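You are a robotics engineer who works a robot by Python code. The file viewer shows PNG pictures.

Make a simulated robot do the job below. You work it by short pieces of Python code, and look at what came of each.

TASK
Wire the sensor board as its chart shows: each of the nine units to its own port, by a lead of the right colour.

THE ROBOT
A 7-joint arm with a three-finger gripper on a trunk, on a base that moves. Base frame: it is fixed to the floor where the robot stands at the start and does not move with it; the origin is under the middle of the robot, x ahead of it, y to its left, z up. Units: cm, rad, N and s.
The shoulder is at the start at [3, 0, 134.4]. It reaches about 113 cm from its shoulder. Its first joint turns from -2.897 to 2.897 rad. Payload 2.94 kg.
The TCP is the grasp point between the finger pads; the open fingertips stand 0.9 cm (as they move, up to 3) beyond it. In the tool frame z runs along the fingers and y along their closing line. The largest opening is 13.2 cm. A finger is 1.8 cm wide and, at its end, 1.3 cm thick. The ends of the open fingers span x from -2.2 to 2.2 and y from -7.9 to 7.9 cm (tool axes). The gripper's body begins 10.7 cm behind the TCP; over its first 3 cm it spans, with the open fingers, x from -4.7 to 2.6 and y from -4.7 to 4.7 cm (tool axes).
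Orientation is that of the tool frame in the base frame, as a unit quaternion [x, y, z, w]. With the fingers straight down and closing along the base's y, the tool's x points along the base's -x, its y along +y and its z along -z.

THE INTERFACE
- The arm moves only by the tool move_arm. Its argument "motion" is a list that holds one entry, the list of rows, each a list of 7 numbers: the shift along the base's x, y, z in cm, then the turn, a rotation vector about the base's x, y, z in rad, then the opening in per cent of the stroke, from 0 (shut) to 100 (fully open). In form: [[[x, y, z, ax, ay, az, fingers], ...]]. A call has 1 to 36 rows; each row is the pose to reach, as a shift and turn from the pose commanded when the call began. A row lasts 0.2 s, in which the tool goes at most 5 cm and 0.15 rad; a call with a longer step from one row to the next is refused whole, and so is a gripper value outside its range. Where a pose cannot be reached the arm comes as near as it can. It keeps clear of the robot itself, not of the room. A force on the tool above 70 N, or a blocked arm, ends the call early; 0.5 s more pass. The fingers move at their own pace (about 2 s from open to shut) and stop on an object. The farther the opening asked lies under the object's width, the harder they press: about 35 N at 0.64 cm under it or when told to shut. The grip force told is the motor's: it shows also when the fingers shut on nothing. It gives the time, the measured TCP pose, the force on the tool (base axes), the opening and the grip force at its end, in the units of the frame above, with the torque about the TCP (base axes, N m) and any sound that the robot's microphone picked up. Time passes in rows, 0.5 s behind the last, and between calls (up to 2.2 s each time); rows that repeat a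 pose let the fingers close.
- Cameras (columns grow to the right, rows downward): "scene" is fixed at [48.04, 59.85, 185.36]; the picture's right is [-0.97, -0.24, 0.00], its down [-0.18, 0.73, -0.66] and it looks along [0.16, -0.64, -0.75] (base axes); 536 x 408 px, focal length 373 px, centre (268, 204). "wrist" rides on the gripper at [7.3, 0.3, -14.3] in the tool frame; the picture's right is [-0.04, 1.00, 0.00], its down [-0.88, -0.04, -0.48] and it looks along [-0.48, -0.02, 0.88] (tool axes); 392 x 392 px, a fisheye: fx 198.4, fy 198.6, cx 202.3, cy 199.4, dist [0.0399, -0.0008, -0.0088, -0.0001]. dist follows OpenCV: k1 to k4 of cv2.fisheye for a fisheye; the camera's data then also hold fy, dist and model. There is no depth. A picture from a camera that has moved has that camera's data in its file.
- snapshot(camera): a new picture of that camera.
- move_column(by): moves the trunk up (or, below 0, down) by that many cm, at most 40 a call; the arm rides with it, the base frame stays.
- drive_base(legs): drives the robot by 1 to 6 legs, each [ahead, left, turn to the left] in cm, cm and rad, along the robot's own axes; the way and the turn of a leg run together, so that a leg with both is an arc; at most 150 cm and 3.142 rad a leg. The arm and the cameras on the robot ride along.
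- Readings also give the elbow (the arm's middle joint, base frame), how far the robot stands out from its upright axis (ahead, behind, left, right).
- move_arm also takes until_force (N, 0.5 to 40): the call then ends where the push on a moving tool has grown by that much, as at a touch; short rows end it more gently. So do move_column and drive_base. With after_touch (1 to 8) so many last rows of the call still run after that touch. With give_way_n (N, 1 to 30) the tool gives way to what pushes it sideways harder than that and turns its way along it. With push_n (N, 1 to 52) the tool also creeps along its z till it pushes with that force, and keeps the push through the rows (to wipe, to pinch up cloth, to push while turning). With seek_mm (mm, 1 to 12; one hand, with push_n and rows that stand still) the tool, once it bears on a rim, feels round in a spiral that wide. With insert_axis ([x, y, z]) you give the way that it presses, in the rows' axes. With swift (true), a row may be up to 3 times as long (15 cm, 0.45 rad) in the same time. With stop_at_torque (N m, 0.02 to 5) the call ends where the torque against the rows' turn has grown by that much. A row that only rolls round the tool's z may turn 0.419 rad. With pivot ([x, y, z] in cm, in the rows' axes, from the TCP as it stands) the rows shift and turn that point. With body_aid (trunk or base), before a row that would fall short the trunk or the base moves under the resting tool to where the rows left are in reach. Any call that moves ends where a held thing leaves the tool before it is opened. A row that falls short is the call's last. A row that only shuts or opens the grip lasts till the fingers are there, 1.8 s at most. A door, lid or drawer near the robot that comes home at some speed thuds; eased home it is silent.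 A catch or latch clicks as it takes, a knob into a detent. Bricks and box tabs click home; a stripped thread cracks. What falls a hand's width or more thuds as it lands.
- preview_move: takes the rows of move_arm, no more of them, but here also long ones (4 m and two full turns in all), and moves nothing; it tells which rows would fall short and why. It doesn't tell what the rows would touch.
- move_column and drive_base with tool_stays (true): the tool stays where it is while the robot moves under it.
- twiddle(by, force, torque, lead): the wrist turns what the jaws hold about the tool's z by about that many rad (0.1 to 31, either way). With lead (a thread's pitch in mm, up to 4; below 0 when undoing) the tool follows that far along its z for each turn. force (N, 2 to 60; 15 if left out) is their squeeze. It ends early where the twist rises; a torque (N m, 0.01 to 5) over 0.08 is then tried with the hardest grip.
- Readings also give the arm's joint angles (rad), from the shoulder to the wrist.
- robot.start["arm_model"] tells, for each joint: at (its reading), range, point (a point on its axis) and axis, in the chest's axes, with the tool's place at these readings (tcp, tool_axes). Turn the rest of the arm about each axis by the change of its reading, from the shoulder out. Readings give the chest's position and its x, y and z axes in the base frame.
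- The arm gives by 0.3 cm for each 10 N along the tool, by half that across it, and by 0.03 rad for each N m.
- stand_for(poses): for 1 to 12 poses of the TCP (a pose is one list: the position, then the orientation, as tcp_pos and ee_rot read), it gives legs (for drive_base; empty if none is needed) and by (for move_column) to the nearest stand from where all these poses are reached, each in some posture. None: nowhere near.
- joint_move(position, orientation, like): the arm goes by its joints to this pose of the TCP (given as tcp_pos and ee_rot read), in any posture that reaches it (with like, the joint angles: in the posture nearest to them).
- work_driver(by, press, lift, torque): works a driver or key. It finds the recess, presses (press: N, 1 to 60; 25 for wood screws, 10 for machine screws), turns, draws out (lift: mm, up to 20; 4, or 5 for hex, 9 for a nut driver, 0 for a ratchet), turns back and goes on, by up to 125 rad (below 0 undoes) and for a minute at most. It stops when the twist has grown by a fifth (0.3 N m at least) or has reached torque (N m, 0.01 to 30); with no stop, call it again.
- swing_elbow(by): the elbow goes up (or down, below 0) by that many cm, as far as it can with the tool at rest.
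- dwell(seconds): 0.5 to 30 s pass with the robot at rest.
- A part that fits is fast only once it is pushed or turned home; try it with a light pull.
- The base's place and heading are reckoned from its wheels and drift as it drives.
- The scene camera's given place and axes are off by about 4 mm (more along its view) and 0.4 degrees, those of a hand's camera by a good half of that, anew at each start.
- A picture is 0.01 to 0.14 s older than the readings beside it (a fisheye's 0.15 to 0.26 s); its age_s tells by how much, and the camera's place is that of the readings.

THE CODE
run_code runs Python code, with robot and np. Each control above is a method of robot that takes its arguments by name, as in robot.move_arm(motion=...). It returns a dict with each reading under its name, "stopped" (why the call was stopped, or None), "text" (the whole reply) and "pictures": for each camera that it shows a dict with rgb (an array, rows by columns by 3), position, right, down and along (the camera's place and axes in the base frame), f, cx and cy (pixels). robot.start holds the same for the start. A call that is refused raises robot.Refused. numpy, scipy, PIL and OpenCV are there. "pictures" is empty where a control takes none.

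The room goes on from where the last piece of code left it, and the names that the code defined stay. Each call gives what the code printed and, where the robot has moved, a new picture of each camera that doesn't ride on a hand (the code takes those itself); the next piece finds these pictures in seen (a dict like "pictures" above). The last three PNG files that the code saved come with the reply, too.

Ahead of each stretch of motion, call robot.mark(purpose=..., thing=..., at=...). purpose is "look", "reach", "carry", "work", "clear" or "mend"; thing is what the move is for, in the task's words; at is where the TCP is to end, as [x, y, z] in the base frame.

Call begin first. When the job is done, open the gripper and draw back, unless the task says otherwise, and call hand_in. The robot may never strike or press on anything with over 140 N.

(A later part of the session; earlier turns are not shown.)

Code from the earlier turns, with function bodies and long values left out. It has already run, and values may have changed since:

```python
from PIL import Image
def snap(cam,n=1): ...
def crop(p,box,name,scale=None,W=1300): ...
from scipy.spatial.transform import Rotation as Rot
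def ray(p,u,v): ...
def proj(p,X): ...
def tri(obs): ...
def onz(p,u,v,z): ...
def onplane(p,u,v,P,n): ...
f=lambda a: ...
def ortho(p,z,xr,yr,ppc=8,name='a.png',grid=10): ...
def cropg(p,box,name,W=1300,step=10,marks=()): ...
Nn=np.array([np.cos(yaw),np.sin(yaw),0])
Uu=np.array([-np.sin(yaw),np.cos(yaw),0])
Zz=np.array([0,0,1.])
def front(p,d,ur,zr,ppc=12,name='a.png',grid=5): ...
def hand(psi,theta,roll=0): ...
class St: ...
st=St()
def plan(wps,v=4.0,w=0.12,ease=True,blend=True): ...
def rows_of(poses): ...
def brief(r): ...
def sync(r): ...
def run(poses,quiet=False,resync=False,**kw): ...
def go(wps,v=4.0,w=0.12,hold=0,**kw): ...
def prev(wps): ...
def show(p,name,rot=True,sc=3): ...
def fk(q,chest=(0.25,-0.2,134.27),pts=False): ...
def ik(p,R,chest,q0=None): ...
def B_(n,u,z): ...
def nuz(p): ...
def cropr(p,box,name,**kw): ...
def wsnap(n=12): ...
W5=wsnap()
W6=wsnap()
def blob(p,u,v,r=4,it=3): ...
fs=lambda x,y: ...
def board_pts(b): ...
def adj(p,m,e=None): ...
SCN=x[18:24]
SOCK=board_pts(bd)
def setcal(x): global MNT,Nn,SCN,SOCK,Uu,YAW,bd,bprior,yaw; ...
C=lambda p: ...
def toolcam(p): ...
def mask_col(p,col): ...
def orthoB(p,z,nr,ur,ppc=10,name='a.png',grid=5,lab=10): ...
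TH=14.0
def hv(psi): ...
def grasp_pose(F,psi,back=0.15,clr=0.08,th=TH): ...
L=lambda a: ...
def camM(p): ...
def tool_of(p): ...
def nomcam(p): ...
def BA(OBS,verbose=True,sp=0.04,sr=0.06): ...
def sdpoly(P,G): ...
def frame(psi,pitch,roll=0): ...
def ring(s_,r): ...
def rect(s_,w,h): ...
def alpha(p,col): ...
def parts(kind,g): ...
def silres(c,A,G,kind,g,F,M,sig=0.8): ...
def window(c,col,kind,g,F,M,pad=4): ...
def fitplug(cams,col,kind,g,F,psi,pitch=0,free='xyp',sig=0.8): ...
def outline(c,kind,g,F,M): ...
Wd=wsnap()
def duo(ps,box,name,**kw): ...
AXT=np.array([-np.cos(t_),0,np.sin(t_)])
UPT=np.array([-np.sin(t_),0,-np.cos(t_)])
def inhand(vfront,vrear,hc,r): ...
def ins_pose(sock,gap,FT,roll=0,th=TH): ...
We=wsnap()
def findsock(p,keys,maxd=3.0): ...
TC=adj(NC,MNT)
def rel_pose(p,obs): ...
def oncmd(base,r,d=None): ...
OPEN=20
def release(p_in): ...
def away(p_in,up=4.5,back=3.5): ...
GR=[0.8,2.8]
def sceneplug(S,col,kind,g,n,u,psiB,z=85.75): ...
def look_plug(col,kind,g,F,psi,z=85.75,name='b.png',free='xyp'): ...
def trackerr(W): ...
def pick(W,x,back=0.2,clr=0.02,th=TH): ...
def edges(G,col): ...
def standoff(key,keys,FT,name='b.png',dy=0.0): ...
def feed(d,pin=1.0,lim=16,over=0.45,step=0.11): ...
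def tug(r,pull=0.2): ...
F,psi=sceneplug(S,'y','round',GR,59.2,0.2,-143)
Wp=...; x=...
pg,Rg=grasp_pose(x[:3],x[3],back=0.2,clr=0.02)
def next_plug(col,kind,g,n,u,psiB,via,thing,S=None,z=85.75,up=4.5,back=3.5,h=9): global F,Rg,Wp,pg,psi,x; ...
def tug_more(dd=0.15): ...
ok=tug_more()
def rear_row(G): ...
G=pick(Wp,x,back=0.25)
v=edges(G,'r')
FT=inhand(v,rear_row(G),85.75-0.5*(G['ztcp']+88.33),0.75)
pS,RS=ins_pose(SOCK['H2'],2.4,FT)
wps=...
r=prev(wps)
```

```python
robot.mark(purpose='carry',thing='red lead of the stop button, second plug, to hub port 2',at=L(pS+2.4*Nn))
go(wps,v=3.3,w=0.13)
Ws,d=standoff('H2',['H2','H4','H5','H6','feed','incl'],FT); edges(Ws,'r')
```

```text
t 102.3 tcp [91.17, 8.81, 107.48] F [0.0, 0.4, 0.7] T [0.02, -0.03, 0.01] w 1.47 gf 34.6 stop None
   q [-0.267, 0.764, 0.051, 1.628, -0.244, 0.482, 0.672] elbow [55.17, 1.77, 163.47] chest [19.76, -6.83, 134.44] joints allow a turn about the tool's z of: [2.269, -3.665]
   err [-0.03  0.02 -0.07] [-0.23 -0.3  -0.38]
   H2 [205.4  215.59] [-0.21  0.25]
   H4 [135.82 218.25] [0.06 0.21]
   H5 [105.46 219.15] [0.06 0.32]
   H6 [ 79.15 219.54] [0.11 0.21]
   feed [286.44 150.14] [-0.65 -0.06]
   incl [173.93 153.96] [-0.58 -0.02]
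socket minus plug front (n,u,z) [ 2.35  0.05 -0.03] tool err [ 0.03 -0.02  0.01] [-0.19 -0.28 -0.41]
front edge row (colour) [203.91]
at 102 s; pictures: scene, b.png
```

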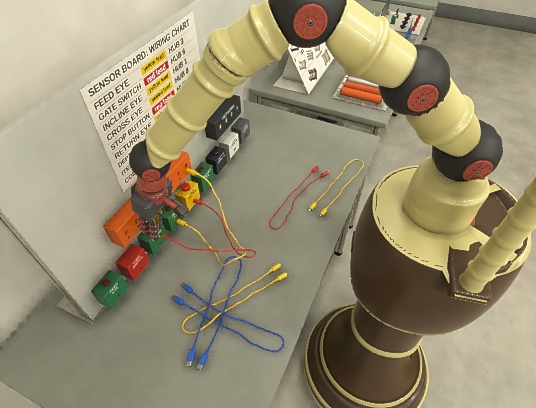

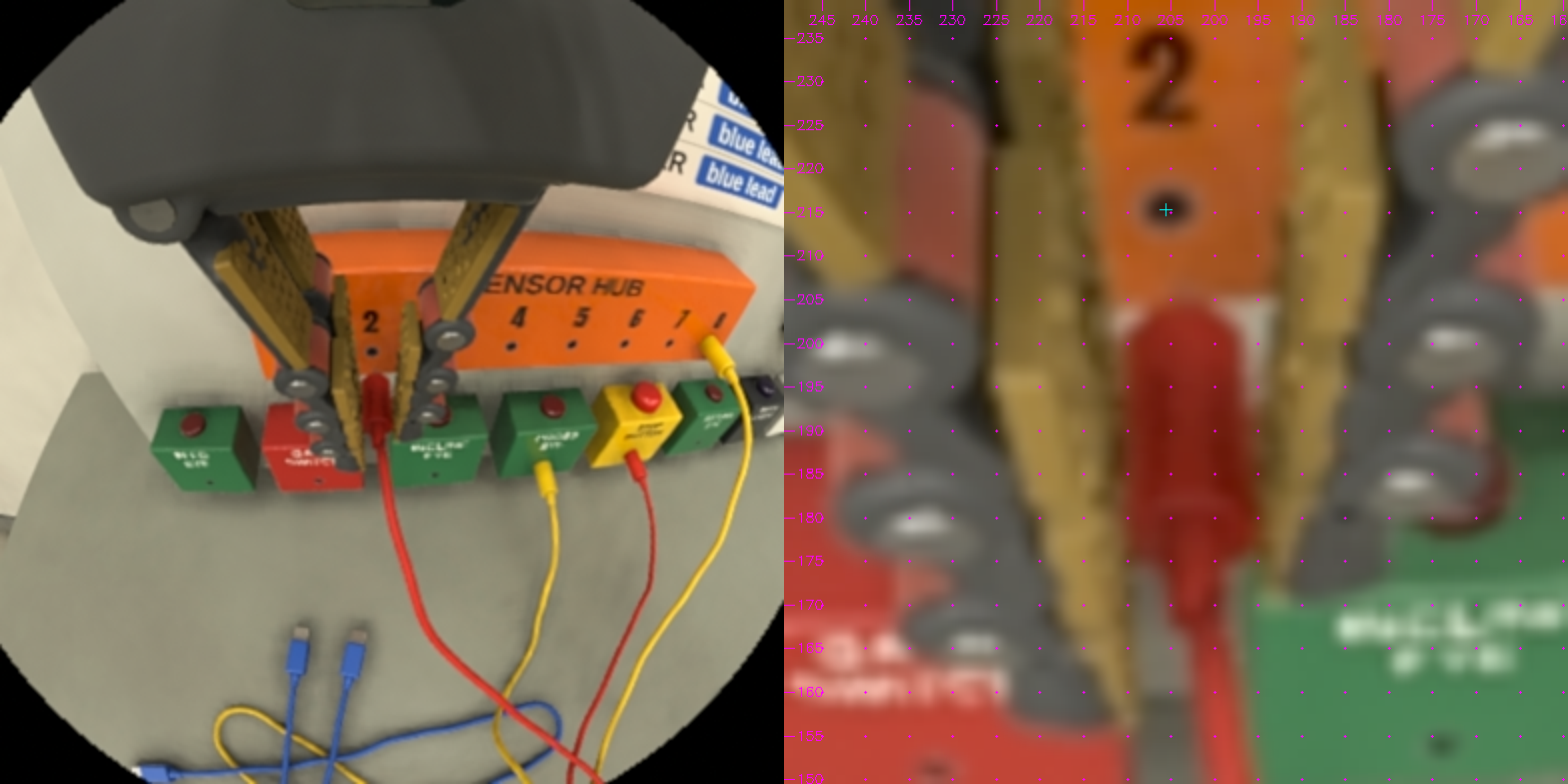

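```python
def tug(r,want=3.3,k=28.0):
    Fm=nuz(r['force']); lat=np.clip(Fm[1]*0.012,-.1,.1)*Uu+np.clip((Fm[2]-2.5)*0.008,-.1,.1)*Zz
    a=np.array(r['tcp_pos']); p0=st.p.copy(); st.home=p0+lat+min(Fm[0],0)/k*Nn; p1=st.home-want/k*Nn
    r2=run([(p0+(p1-p0)*kk,st.R,0) for kk in (0.45,0.8,1,1,1)],quiet=True)
    Fp=nuz(r2['mean force']); mv=nuz(np.array(r2['tcp_pos'])-a); print('pull force (n,u,z)',Fp,'moved',mv,[l for l in r2['text'].split('\n') if 'heard' in l])
    return Fp[0]>1.5 and mv[0]>-0.2
def insert(key,d,thing,**kw):
    robot.mark(purpose='work',thing=thing,at=L(st.p+d))
    r=feed(d,**kw); snapd='snap' in r['text'] or 'click' in r['text']
    ok=False
    if snapd: ok=tug(r)
    Wg=wsnap(); cropr(Wg,(165,150,245,250),'a.png',step=5,W=600,marks=[proj(C(Wg),SOCK[key])],gamma=0.7)
    print('snap',snapd,'holds',ok); return ok
ok=insert('H2',d,'plug into hub port 2')
S=snap('scene',8); orthoB(adj(S,SCN),85.5,(42,102),(-62,58),12,'c.png');
```

```text
t 106.0 tcp [93.72, 8.47, 107.48] F [-9.6, 4.0, 0.7] T [0.11, 0.23, 0.07] w 1.45 gf 35.3 stop None
   q [-0.248, 0.82, 0.031, 1.543, -0.199, 0.536, 0.607] elbow [57.05, 1.78, 161.58] chest [19.49, -6.61, 134.55] joints allow a turn about the tool's z of: [2.269, -3.491] | heard: snap
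   err [-0.21  0.03 -0.12] [-0.07  0.39 -0.13]
offset from home (n,u,z) [ 0.18 -0.01 -0.12] F nuz [-10.19   2.06   0.7 ]
pull force (n,u,z) [-1.25  1.14  0.36] moved [-0.03 -0.01 -0.03] []
snap True holds False
at 107 s; pictures: scene, a.png, c.png
```

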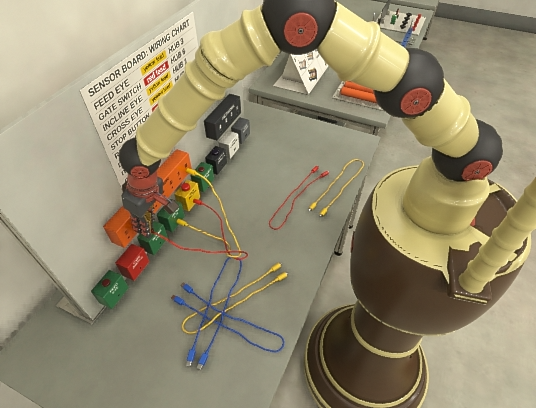

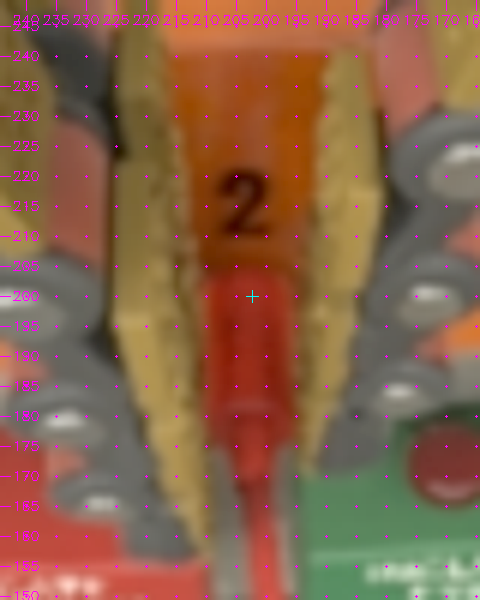

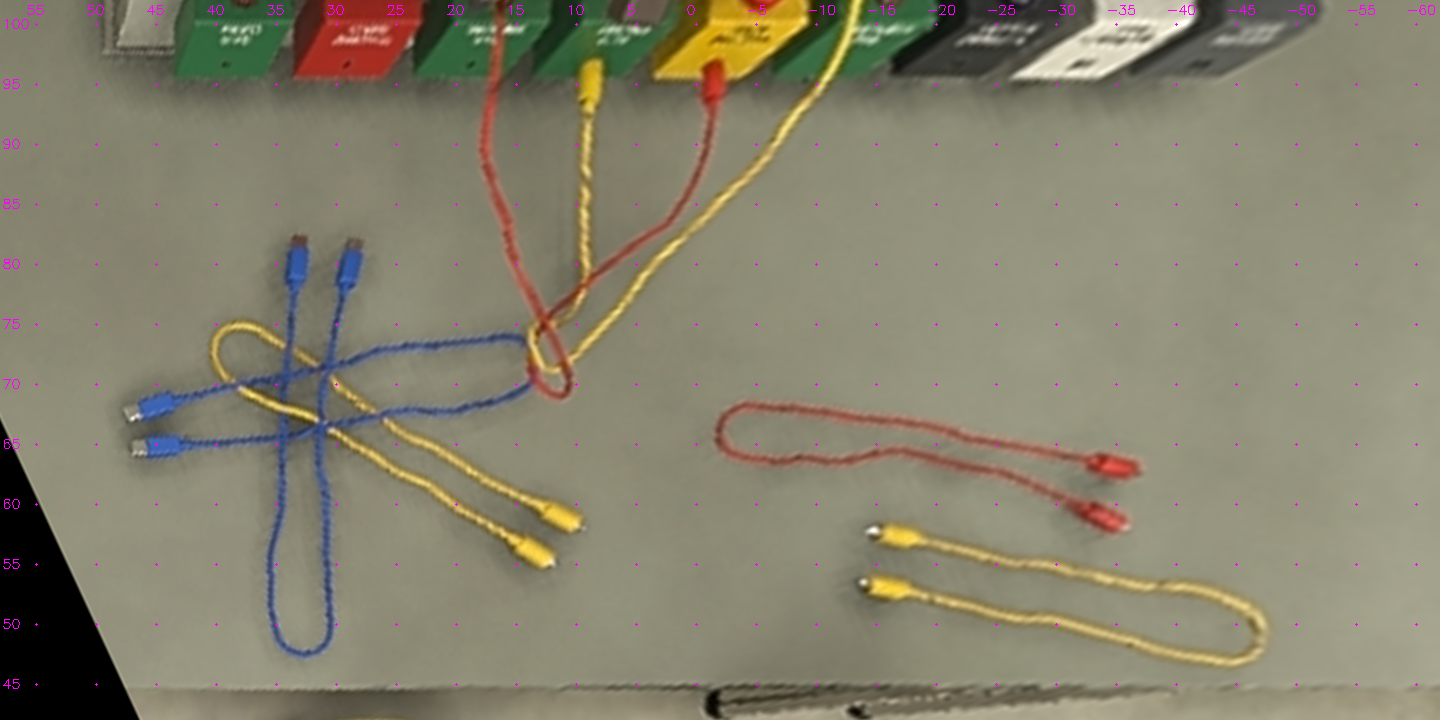

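```python
ok=tug_more(0.2); st.home=st.p+0.14*Nn; print(ok)
```

```text
pull force (n,u,z) [ 5.17  0.47 -1.9 ] moved [-0.02  0.01 -0.01] []
True
at 108 s; pictures: scene
```

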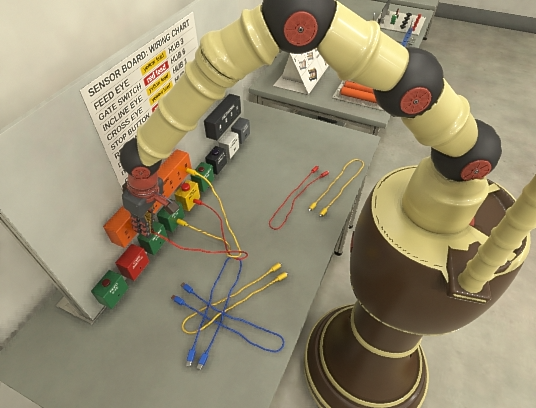

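```python
robot.mark(purpose='clear',thing='red plug in hub port 2',at=L(st.home+4.5*Zz-3.5*Nn))
r=release(st.home); brief(r)
zt=np.sin(np.deg2rad(35))*Nn-np.cos(np.deg2rad(35))*Zz; fl=np.cos(np.deg2rad(35))*Nn+np.sin(np.deg2rad(35))*Zz
a=np.deg2rad(60); xt=np.cos(a)*fl-np.sin(a)*Uu
Rb=Rot.from_matrix(np.array([xt,np.cross(zt,xt),zt]).T)
A=(B_(85,10,143),hand(YAW,30),OPEN)
B1=(B_(88,8,156),Rot.from_rotvec((Rb*A[1].inv()).as_rotvec()*0.55)*A[1],OPEN); B2=(B_(108,6,154.5),Rb,OPEN)
w1=away(st.home)+[A]
r=prev(w1+[B1,B2])
```

```text
t 109.4 tcp [93.47, 8.42, 107.43] F [0.1, 0.9, -0.9] T [-0.01, 0.0, -0.03] w 2.68 gf 0.1 stop None
   q [-0.255, 0.805, 0.04, 1.564, -0.227, 0.511, 0.642] elbow [56.6, 1.94, 161.9] chest [19.65, -6.83, 134.51] mean force: [-0.35, 0.06, -0.03] | joints allow a turn about the tool's z of: [2.269, -3.491]
every row is in reach
at 109 s; pictures: scene
```

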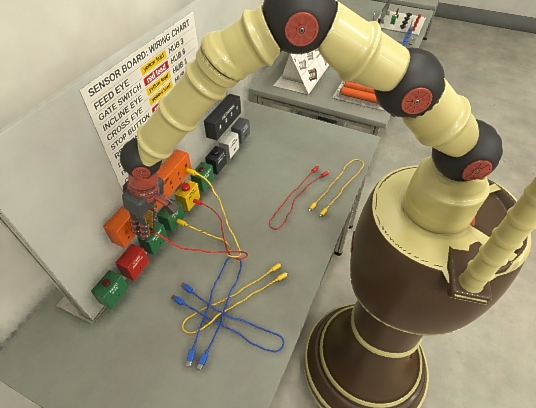

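```python
robot.mark(purpose='look',thing='behind the board, for the two missing leads',at=L(B2[0]))
go(w1,v=4.2,w=0.14)
Wq=wsnap(6); show(Wq,'a.png',sc=2)
ps=plan([B1,B2],4.0,0.14); print(min((p+R.apply([0,0,3]))[2] for p,R,g in ps if p@Nn>93))
r=prev([B1,B2])
if 'every row' in r['text']:
    run(ps)
    Wr=wsnap(12); show(Wr,'b.png')
```

```text
t 112.6 tcp [85.37, -6.92, 142.94] F [1.1, 1.3, -0.4] T [0.0, -0.01, -0.02] w 2.68 gf 0.1 stop None
   q [-0.051, 0.152, -0.049, 1.866, -0.194, 0.665, 0.37] elbow [31.48, -6.46, 178.67] chest [19.42, -7.01, 134.58] joints allow a turn about the tool's z of: [2.618, -3.316]
   err [ 0.05 -0.2  -0.06] [ 0.03 -0.17 -0.06]
152.04254386713305
every row is in reach
t 117.2 tcp [107.2, -15.17, 154.32] F [-0.5, 0.2, -0.6] T [0.01, 0.03, 0.02] w 2.68 gf 0.0 stop None
   q [0.075, 0.681, -0.18, 0.995, -0.079, 1.038, -1.953] elbow [50.32, -9.19, 169.68] chest [19.78, -7.01, 134.49] joints allow a turn about the tool's z of: [4.887, -1.047]
   err [ 0.1  -0.05 -0.18] [ 0.03  0.27 -0.04]
at 117 s; pictures: scene, a.png, b.png
```

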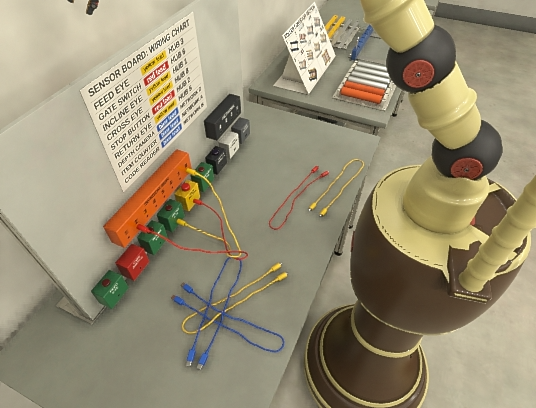

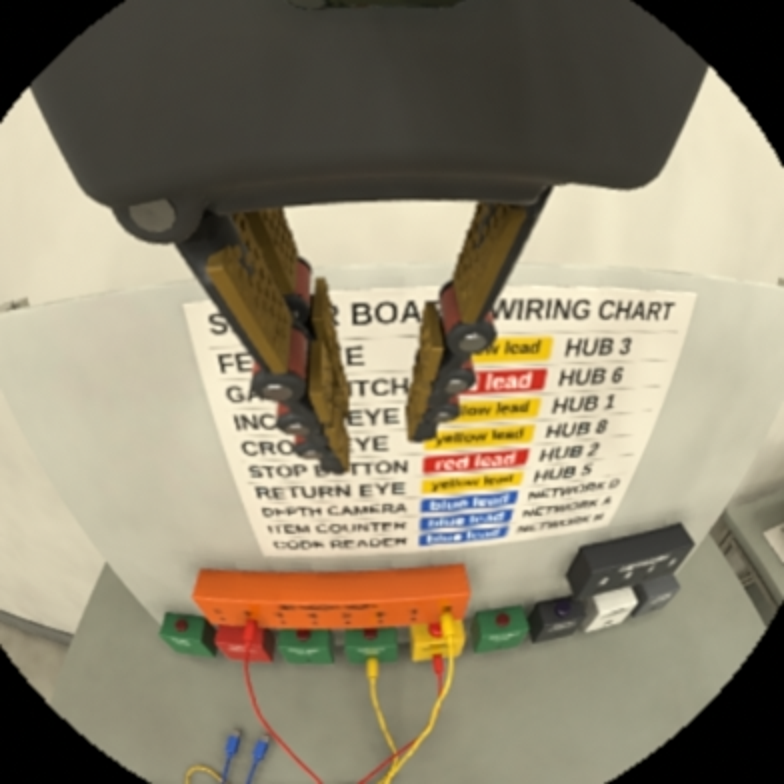

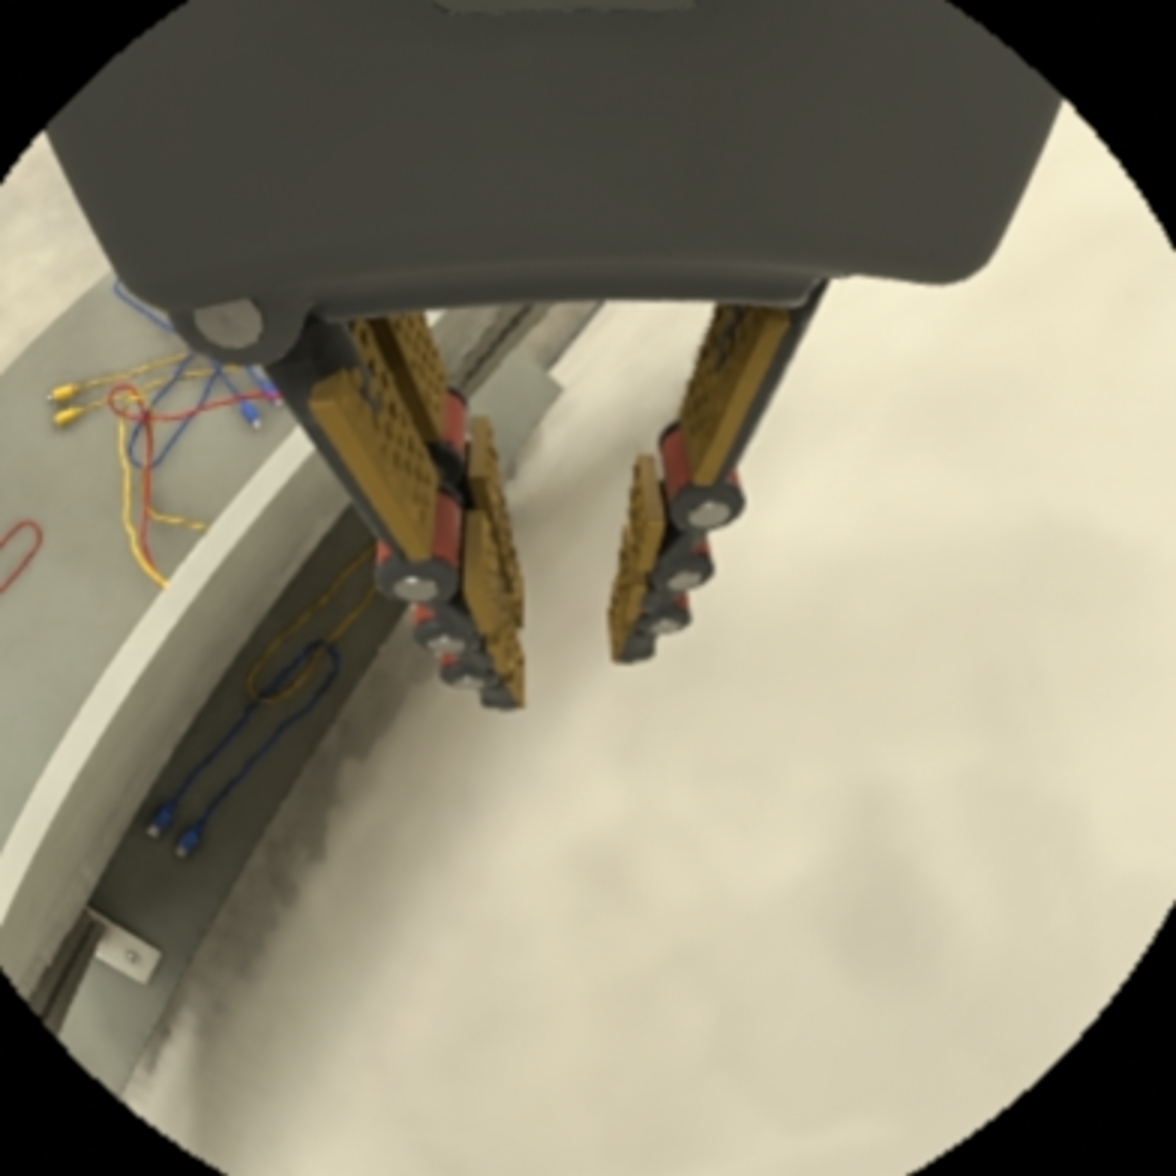

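```python
Wr=wsnap(24); cr=C(Wr); print(nuz(cr['position']))
def gam(p,g):
    q=dict(p); q['rgb']=(255*(p['rgb']/255.)**g).astype(np.uint8); return q
orthoB(gam(cr,0.55),85.5,(92,124),(-62,76),11,'a.png');
cropr(Wr,(245,50,375,230),'b.png',gamma=0.6,W=1300);
```

```text
[102.58  -0.24 168.  ]
at 117 s; pictures: a.png, b.png
```

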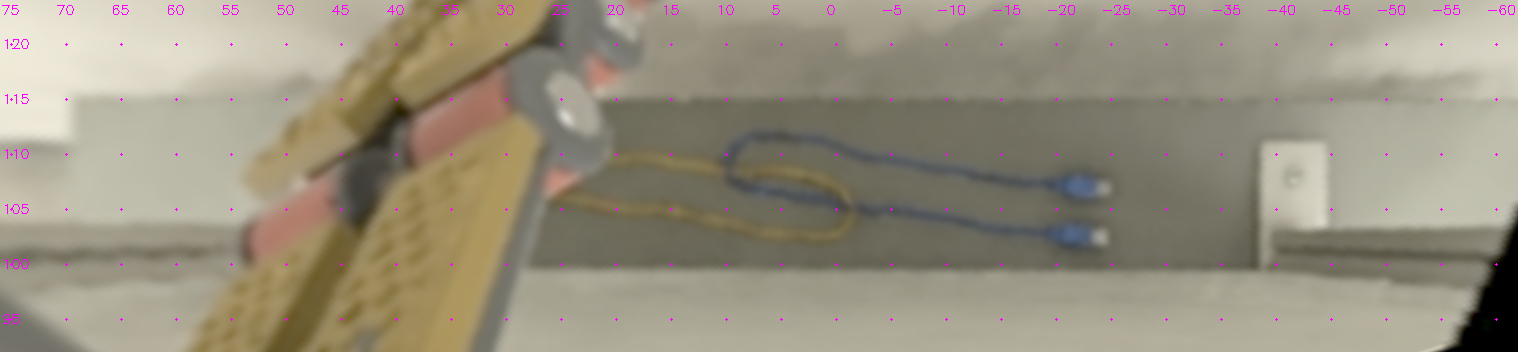

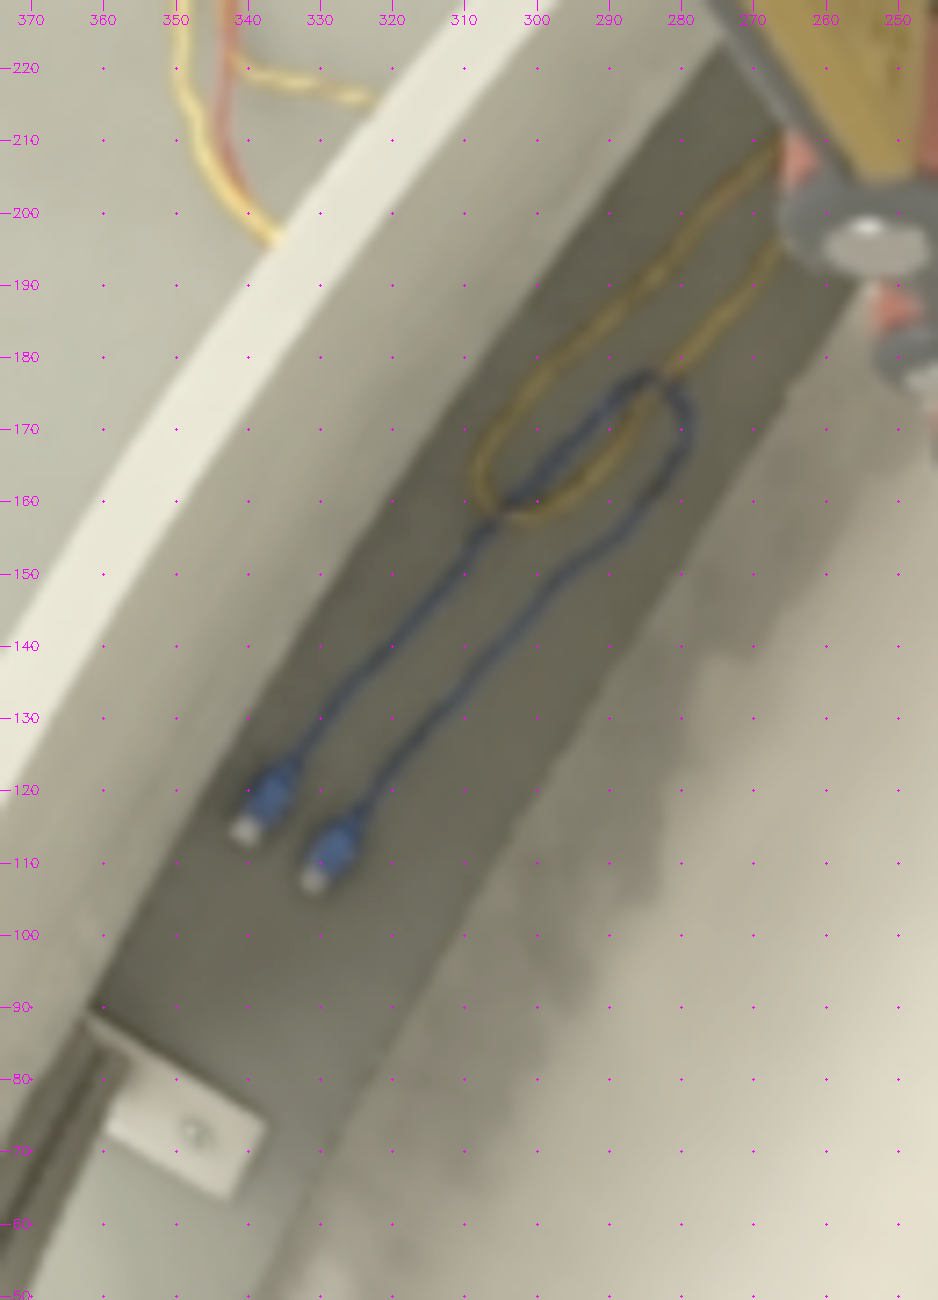

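```python
a=cropr(Wr,(185,225,250,300),None,W=800,step=5)
q=dict(Wr); g=Wr['rgb'].astype(float)@[.3,.59,.11]; g=np.clip((g-30)/45,0,1)*255; q['rgb']=np.stack([g]*3,-1).astype(np.uint8)
b=cropr(q,(272,148,316,186),None,W=926,step=5)
Image.fromarray(np.hstack([a[:799],b[:799]])).save('a.png')
cropr(Wr,(315,20,392,110),'b.png',W=900,gamma=0.7)
cropr(Wq,(350,60,392,110),'c.png',W=600,gamma=1.0,step=5);
```

```text
at 117 s; pictures: a.png, b.png, c.png
```

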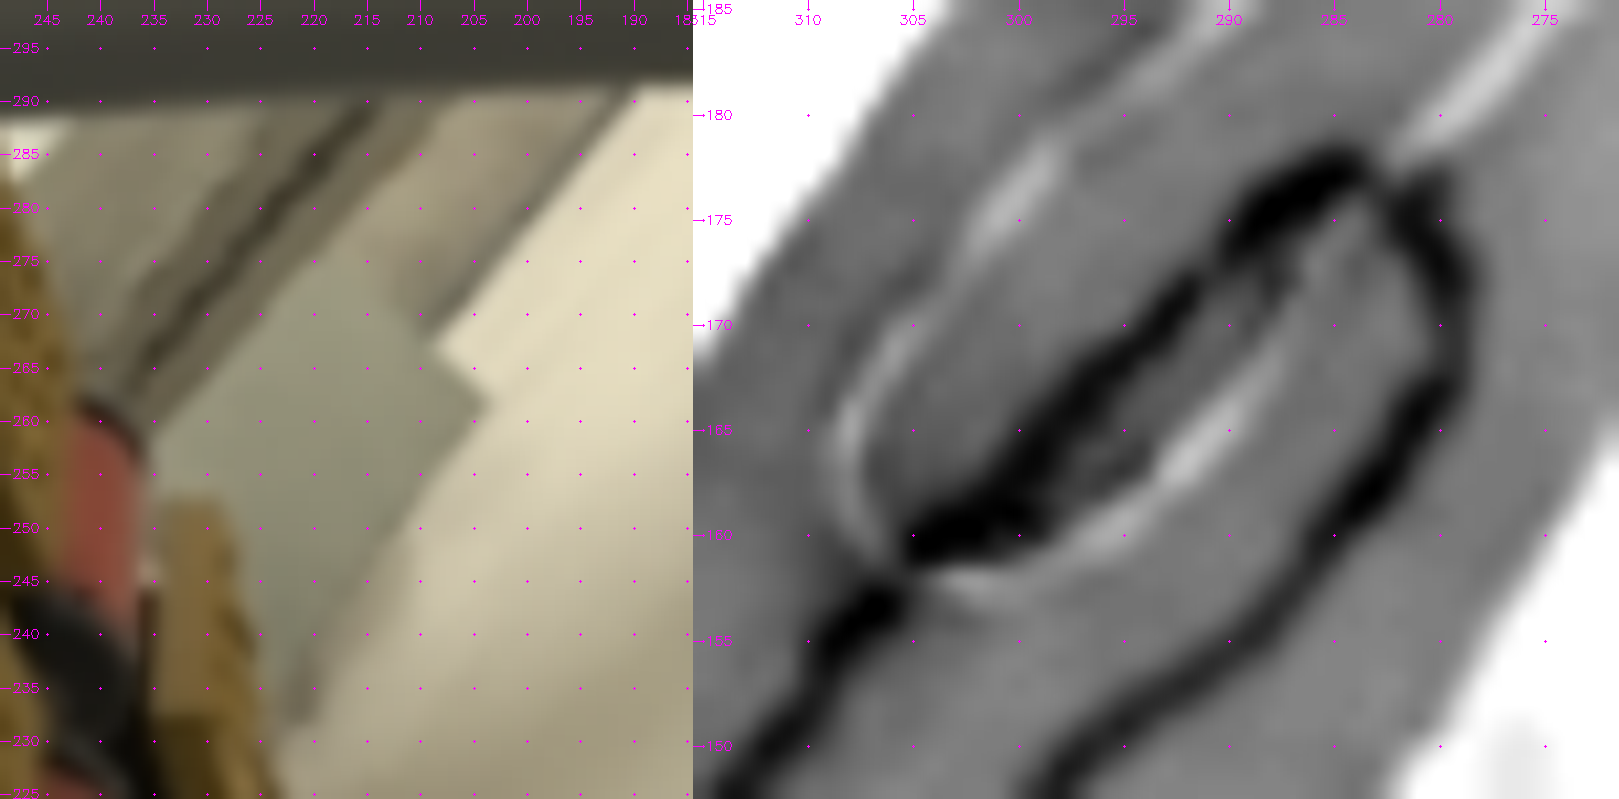

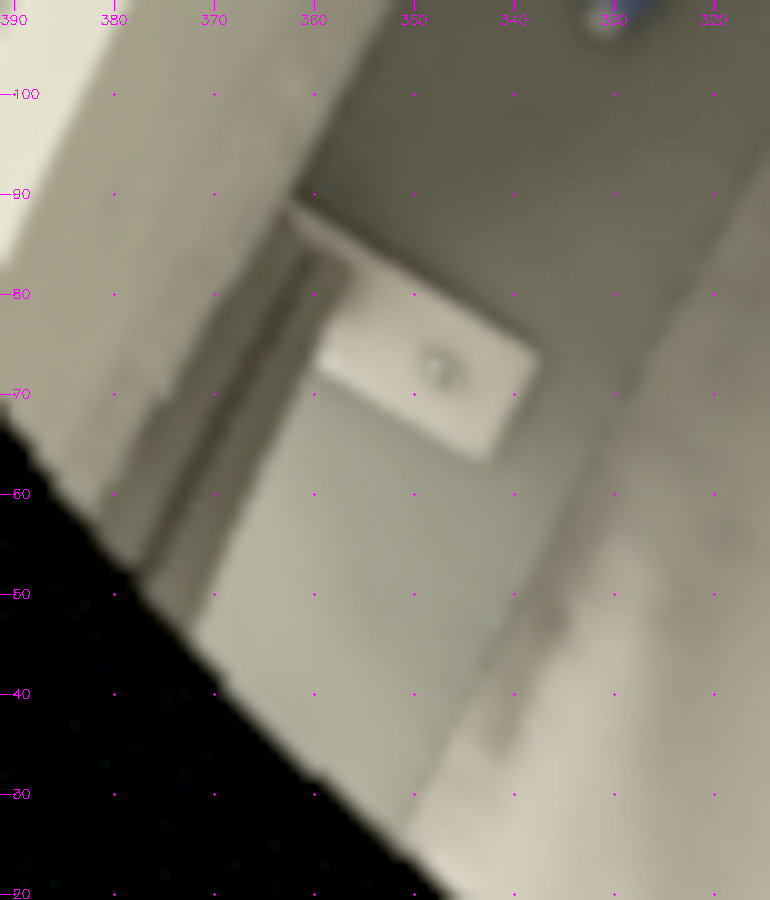

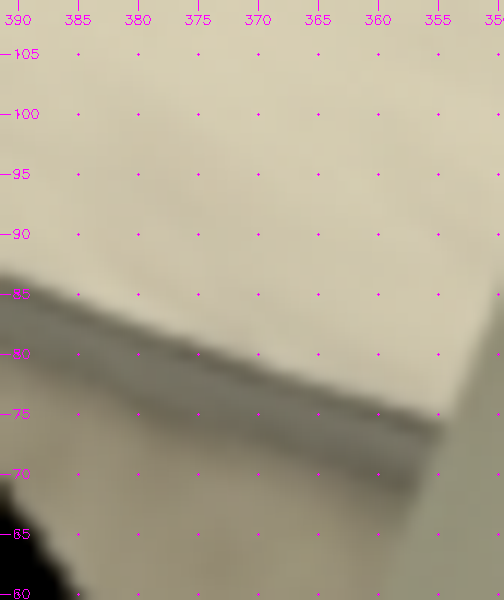

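```python
cq=C(Wq); c6=C(W6)
for z in (0,10,12): print(z,'Wr top',nuz(onz(cr,190,290.3,z)),nuz(onz(cr,207.3,268,z)),'Wq top',nuz(onz(cq,390,86.3,z)),nuz(onz(cq,355,74.3,z)))
print('Wr foot',nuz(onz(cr,192.7,290.3,0)),nuz(onz(cr,209.5,269.5,0)),'Wq foot',nuz(onz(cq,390,79,0)),nuz(onz(cq,358,68,0)))
print('table corner',nuz(onz(cr,203.2,261.6,85)))
for uv in [(362.5,89.5),(337.3,74),(343,63),(360,72.5),(356,83)]: print('foot',nuz(onz(cr,*uv,85.6)))
for uv in [(372.3,47),(360,72.5)]: print('right post back edge',nuz(onplane(cr,*uv,-39.8*Uu,Uu)))
for uv in [(208,288),(234,260),(224.5,289)]: print('left post back edge',nuz(onplane(cr,*uv,44.5*Uu,Uu)))
print('board top edges',[nuz(onz(cr,*fs(*uv),144.5)) for uv in [(150,600),(175,610),(20,820),(35,840)]])
cropg(S,(290,110,536,408),'a.png',step=20,W=1200);
cropg(S,(110,0,400,260),'b.png',step=20,W=1200);
```

```text
0 Wr top [120.3  191.06   0.  ] [120.9 144.6   0. ] Wq top [122.35 199.11   0.  ] [122.13 146.8    0.  ]
10 Wr top [119.24 179.67  10.  ] [119.81 135.97  10.  ] Wq top [119.   186.66  10.  ] [118.8  137.79  10.  ]
12 Wr top [119.03 177.39  12.  ] [119.59 134.25  12.  ] Wq top [118.33 184.17  12.  ] [118.13 135.99  12.  ]
Wr foot [117.73 187.62   0.  ] [117.97 144.1    0.  ] Wq foot [114.54 194.1    0.  ] [115.24 147.47   0.  ]
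table corner [115.54  69.86  85.  ]
foot [ 99.58 -38.49  85.6 ]
foot [111.15 -38.51  85.6 ]
foot [111.19 -44.53  85.6 ]
foot [103.46 -44.73  85.6 ]
foot [103.01 -39.39  85.6 ]
right post back edge [103.04 -39.8  113.58]
right post back edge [103.36 -39.8   94.74]
left post back edge [103.44  44.5  123.  ]
left post back edge [103.33  44.5  101.92]
left post back edge [ 99.27  44.5  118.33]
board top edges [array([ 97.84,  -0.03, 144.5 ]), array([ 98.84,   0.26, 144.5 ]), array([ 98.04,  -9.84, 144.5 ]), array([ 98.9 , -10.13, 144.5 ])]
at 117 s; pictures: a.png, b.png
```

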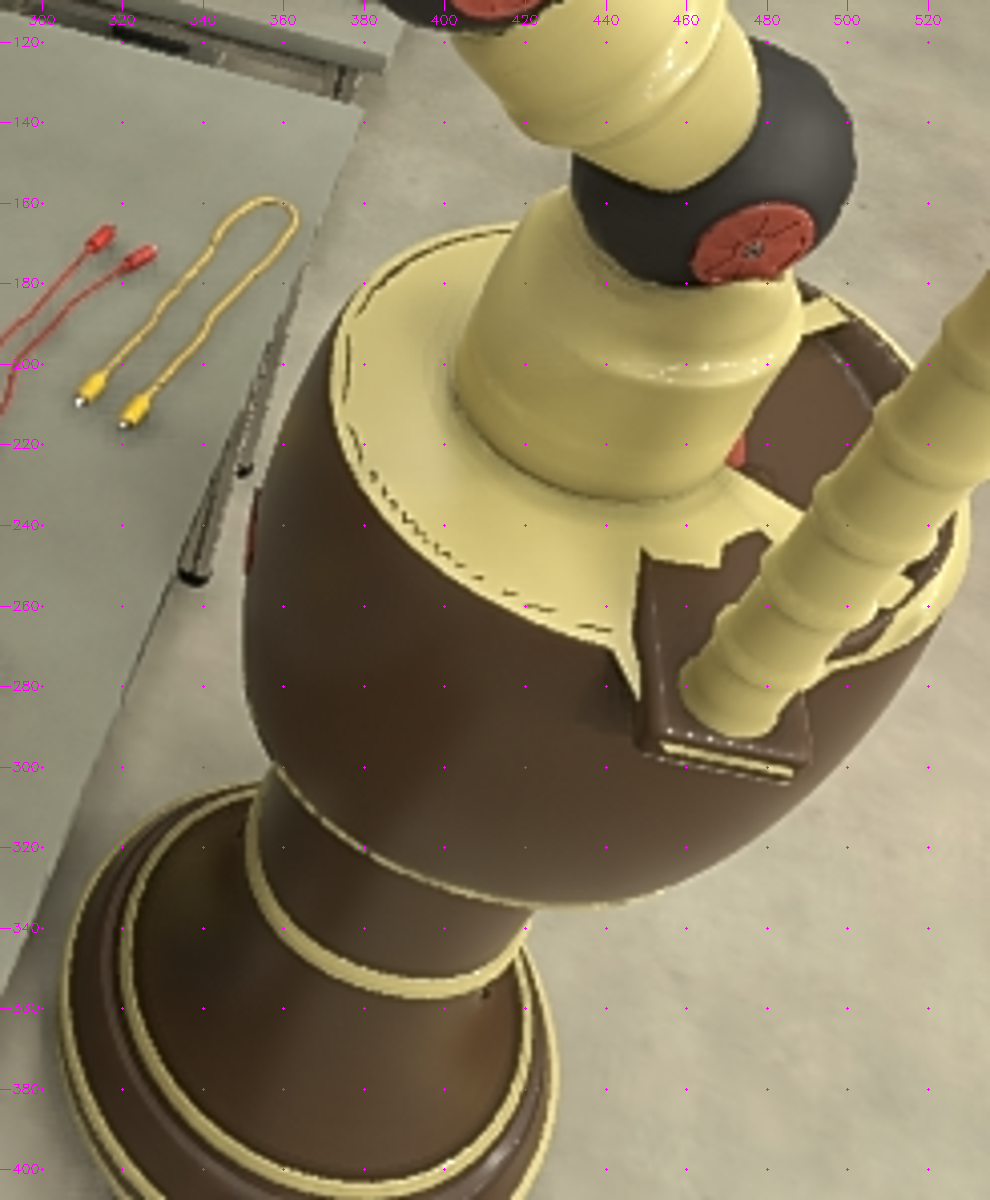

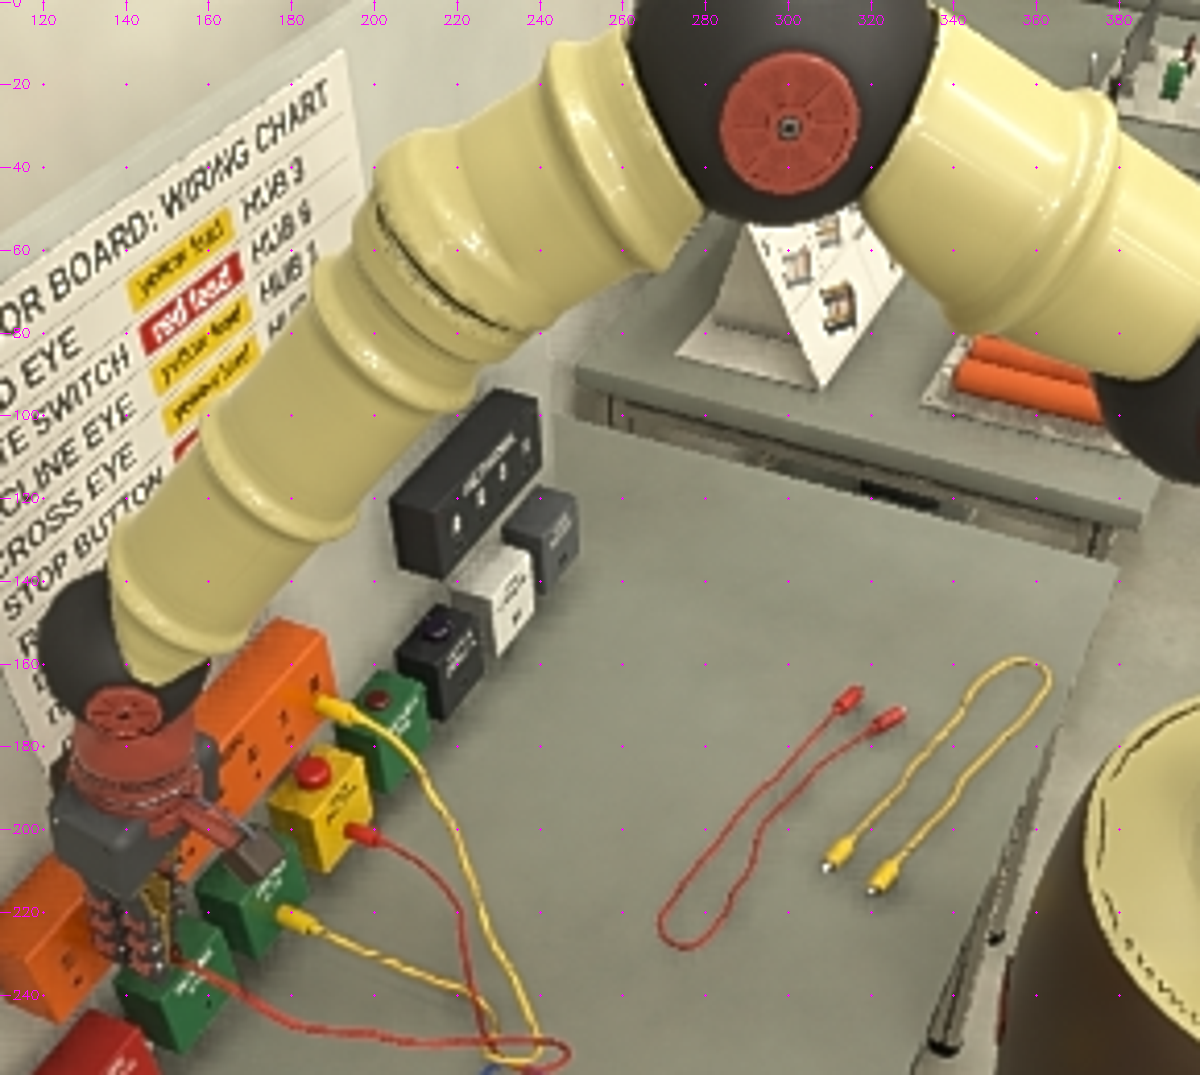

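```python
GB=[1.45,2.8,1.3]
x,e=fitplug([C(W5),C(We),C(Ws)],'b','box',GB,B_(81.0,28.7,85.8),YAW-6,free='xyzptrlh'); print(nuz(x[:3]),x[3]-YAW,x[4:],e)
x2,e=fitplug([C(W5),C(We),C(Ws),C(W6)],'b','box',GB,B_(81.2,33.3,85.8),YAW-3,free='xyzptrlh'); print(nuz(x2[:3]),x2[3]-YAW,x2[4:],e)
F=x[:3]; psi=x[3]; pg,Rg=grasp_pose(F,psi,back=0.2,clr=0)
wps=[(B_(88,12,155),B1[1],OPEN),(B_(75,30,128),hand(YAW+15,TH),OPEN),(pg+[0,0,18]+2*Uu,Rg,OPEN),(pg+[0,0,8],Rg,OPEN)]
r=prev(wps)
```

```text
[80.81 28.66 85.66] -14.083382639149246 [-5.28  1.52  2.74  1.02] 0.12449267627715581
[81.08 33.28 85.5 ] -5.75993157075639 [-8.56  1.46  2.73  1.13] 0.11921642120761636
every row is in reach
at 117 s; pictures: scene
```

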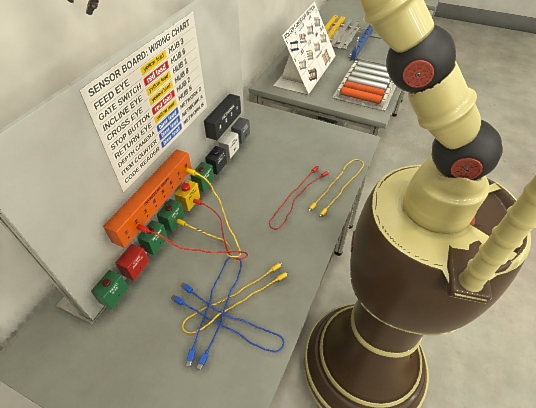

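```python
pg,Rg=grasp_pose(F,psi,back=0.2,clr=0,th=9)
wps=wps[:2]+[(pg+[0,0,18]+2*Uu,Rg,OPEN),(pg+[0,0,7],Rg,OPEN)]
robot.mark(purpose='reach',thing='blue lead for the depth camera, first plug',at=L(pg))
go(wps,v=4.2,w=0.14)
Wp=wsnap(20); cp=C(Wp)
x1,e=fitplug([C(W5),C(We),C(Ws),cp],'b','box',[1.5,2.75,1.1],F,psi,pitch=-5,free='xyzptrlh'); print(nuz(x1[:3]),x1[3]-YAW,x1[4:],e)
uv=proj(cp,x1[:3]); show(Wp,'a.png',sc=2)
cropr(Wp,(uv[0]-25,uv[1]-40,uv[0]+45,uv[1]+20),'b.png',step=5,lines=outline(cp,'box',x1[5:],x1[:3],frame(x1[3],x1[4])));
```

```text
t 123.1 tcp [82.47, 13.29, 95.0] F [0.6, -0.1, -0.9] T [-0.01, 0.01, 0.01] w 2.68 gf 0.1 stop None
   q [-0.375, 0.754, 0.375, 1.532, -0.319, 0.379, 1.107] elbow [56.76, 6.72, 156.77] chest [19.79, -6.69, 134.55] joints allow a turn about the tool's z of: [1.92, -4.014]
   err [ 0.19 -0.31 -0.21] [-0.03 -0.16  0.16]
[80.8  28.75 85.51] -13.72924958664548 [-6.73  1.55  2.77  0.96] 0.13185722812978626
at 123 s; pictures: scene, a.png, b.png
```

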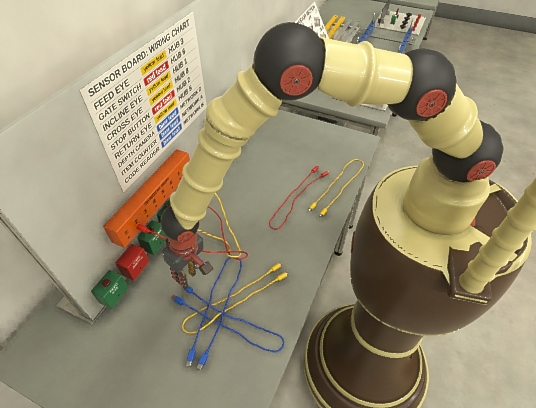

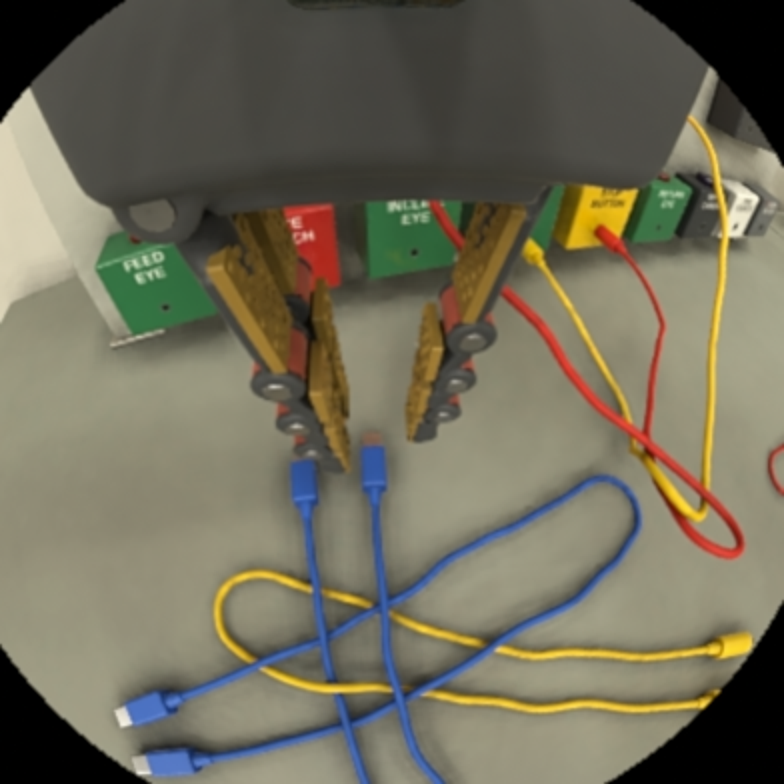

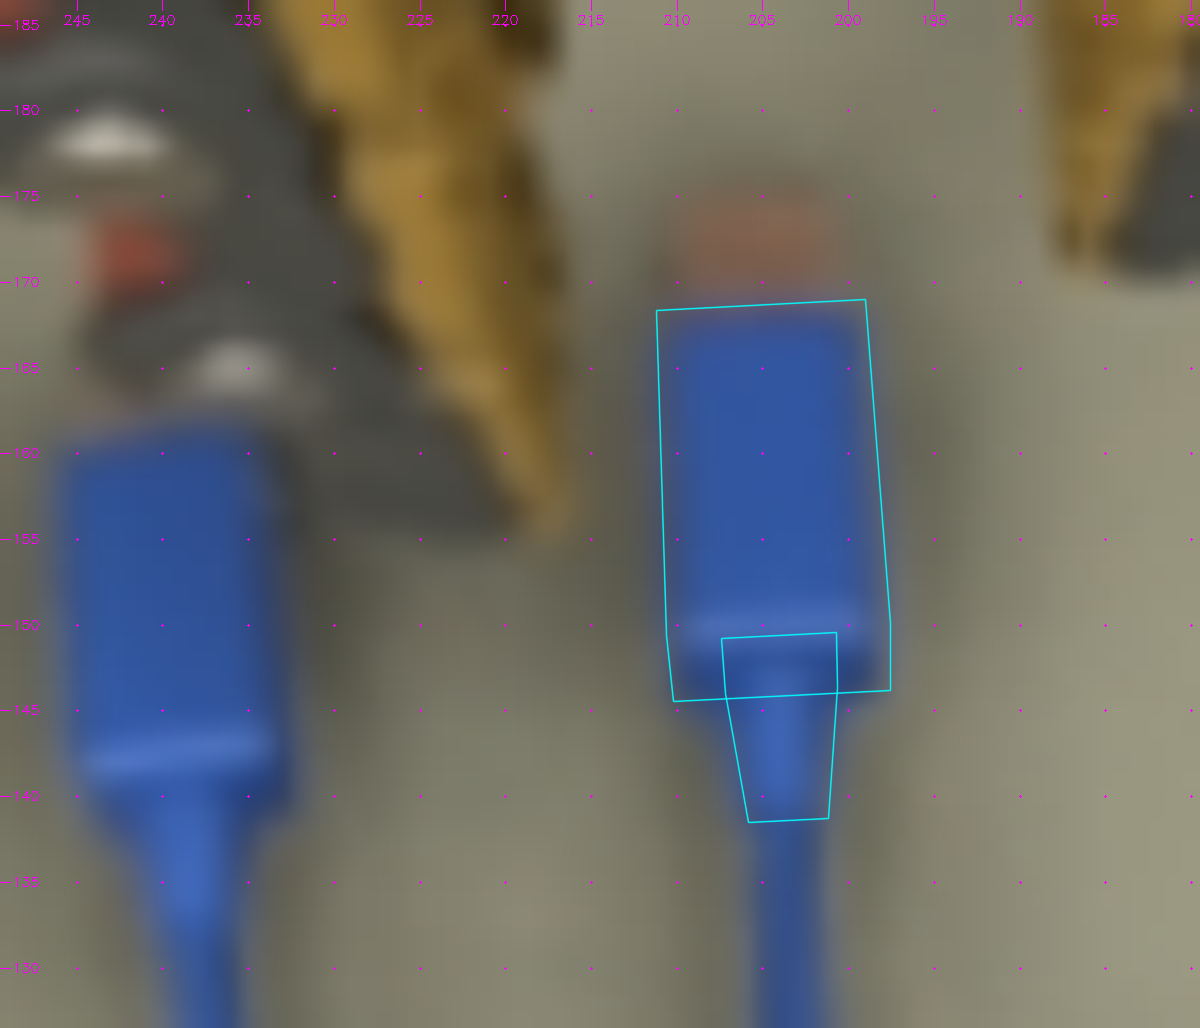

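```python
GB=[1.52,2.76,1.05]; PITCH=-5.5
x,e=fitplug([cp],'b','box',GB,np.r_[x1[:2],85.55],x1[3],pitch=PITCH,free='xyp'); print(nuz(x[:3]),x[3]-YAW,e)
G=pick(Wp,x,back=0.25,clr=0.03,th=TH+PITCH); v=edges(G,'b')
def blue_inhand(G,th,zf=85.55):
    """front centre of a flat plug in the tool frame; th = tilt of the hand at the grasp"""
    t=np.deg2rad(th); up=np.array([-np.sin(t),0,-np.cos(t)])
    v=edges(G,'b'); z=0.5*(G['ztcp']+grasp_pose(np.zeros(3),0,clr=0.0,th=th)[0][2]-0.02)
    a=onplane(TC,203,v-0.3,(zf+0.52-z)*up,up); FT=a-0.52*UPT; FT[1]=0
    print('front centre',FT,'s',FT@AXT,'h',FT@UPT); return FT
FT=blue_inhand(G,TH+PITCH)
cropr(G,(170,150,240,220),'a.png',step=5,W=800,lines=[proj(TC,FT+rect(0,1.5,1.05)[[0,1,3,2,0]]@np.array([AXT,[0,1,0],UPT])),proj(TC,FT+rect(-2.76,1.5,1.05)[[0,1,3,2,0]]@np.array([AXT,[0,1,0],UPT])),proj(TC,FT+rect(1.2,1.17,.67)[[0,1,3,2,0]]@np.array([AXT,[0,1,0],UPT]))]);
```

```text
[80.7  28.79 85.55] -13.867961761947576 0.09251166998549133
t 125.8 tcp [82.28, 13.95, 88.37] F [0.4, 0.9, 0.5] T [-0.02, -0.03, -0.02] w 1.47 gf 34.7 stop None
   q [-0.38, 0.88, 0.403, 1.442, -0.339, 0.332, 1.134] elbow [58.96, 7.58, 151.23] chest [19.8, -6.68, 134.55] mean force: [-0.24, 0.16, 0.02] | joints allow a turn about the tool's z of: [1.92, -4.189]
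   err [ 0.11 -0.02  0.04] [-0.07  0.17 -0.07]
tcp z 88.26776563376575 wanted [82.17 13.76 88.22]
front edge row (colour) [206.52]
front edge row (colour) [206.52]
front centre [-2.65  0.    3.09] s 3.3159110789033246 h -2.3612067288974514
at 126 s; pictures: scene, a.png
```

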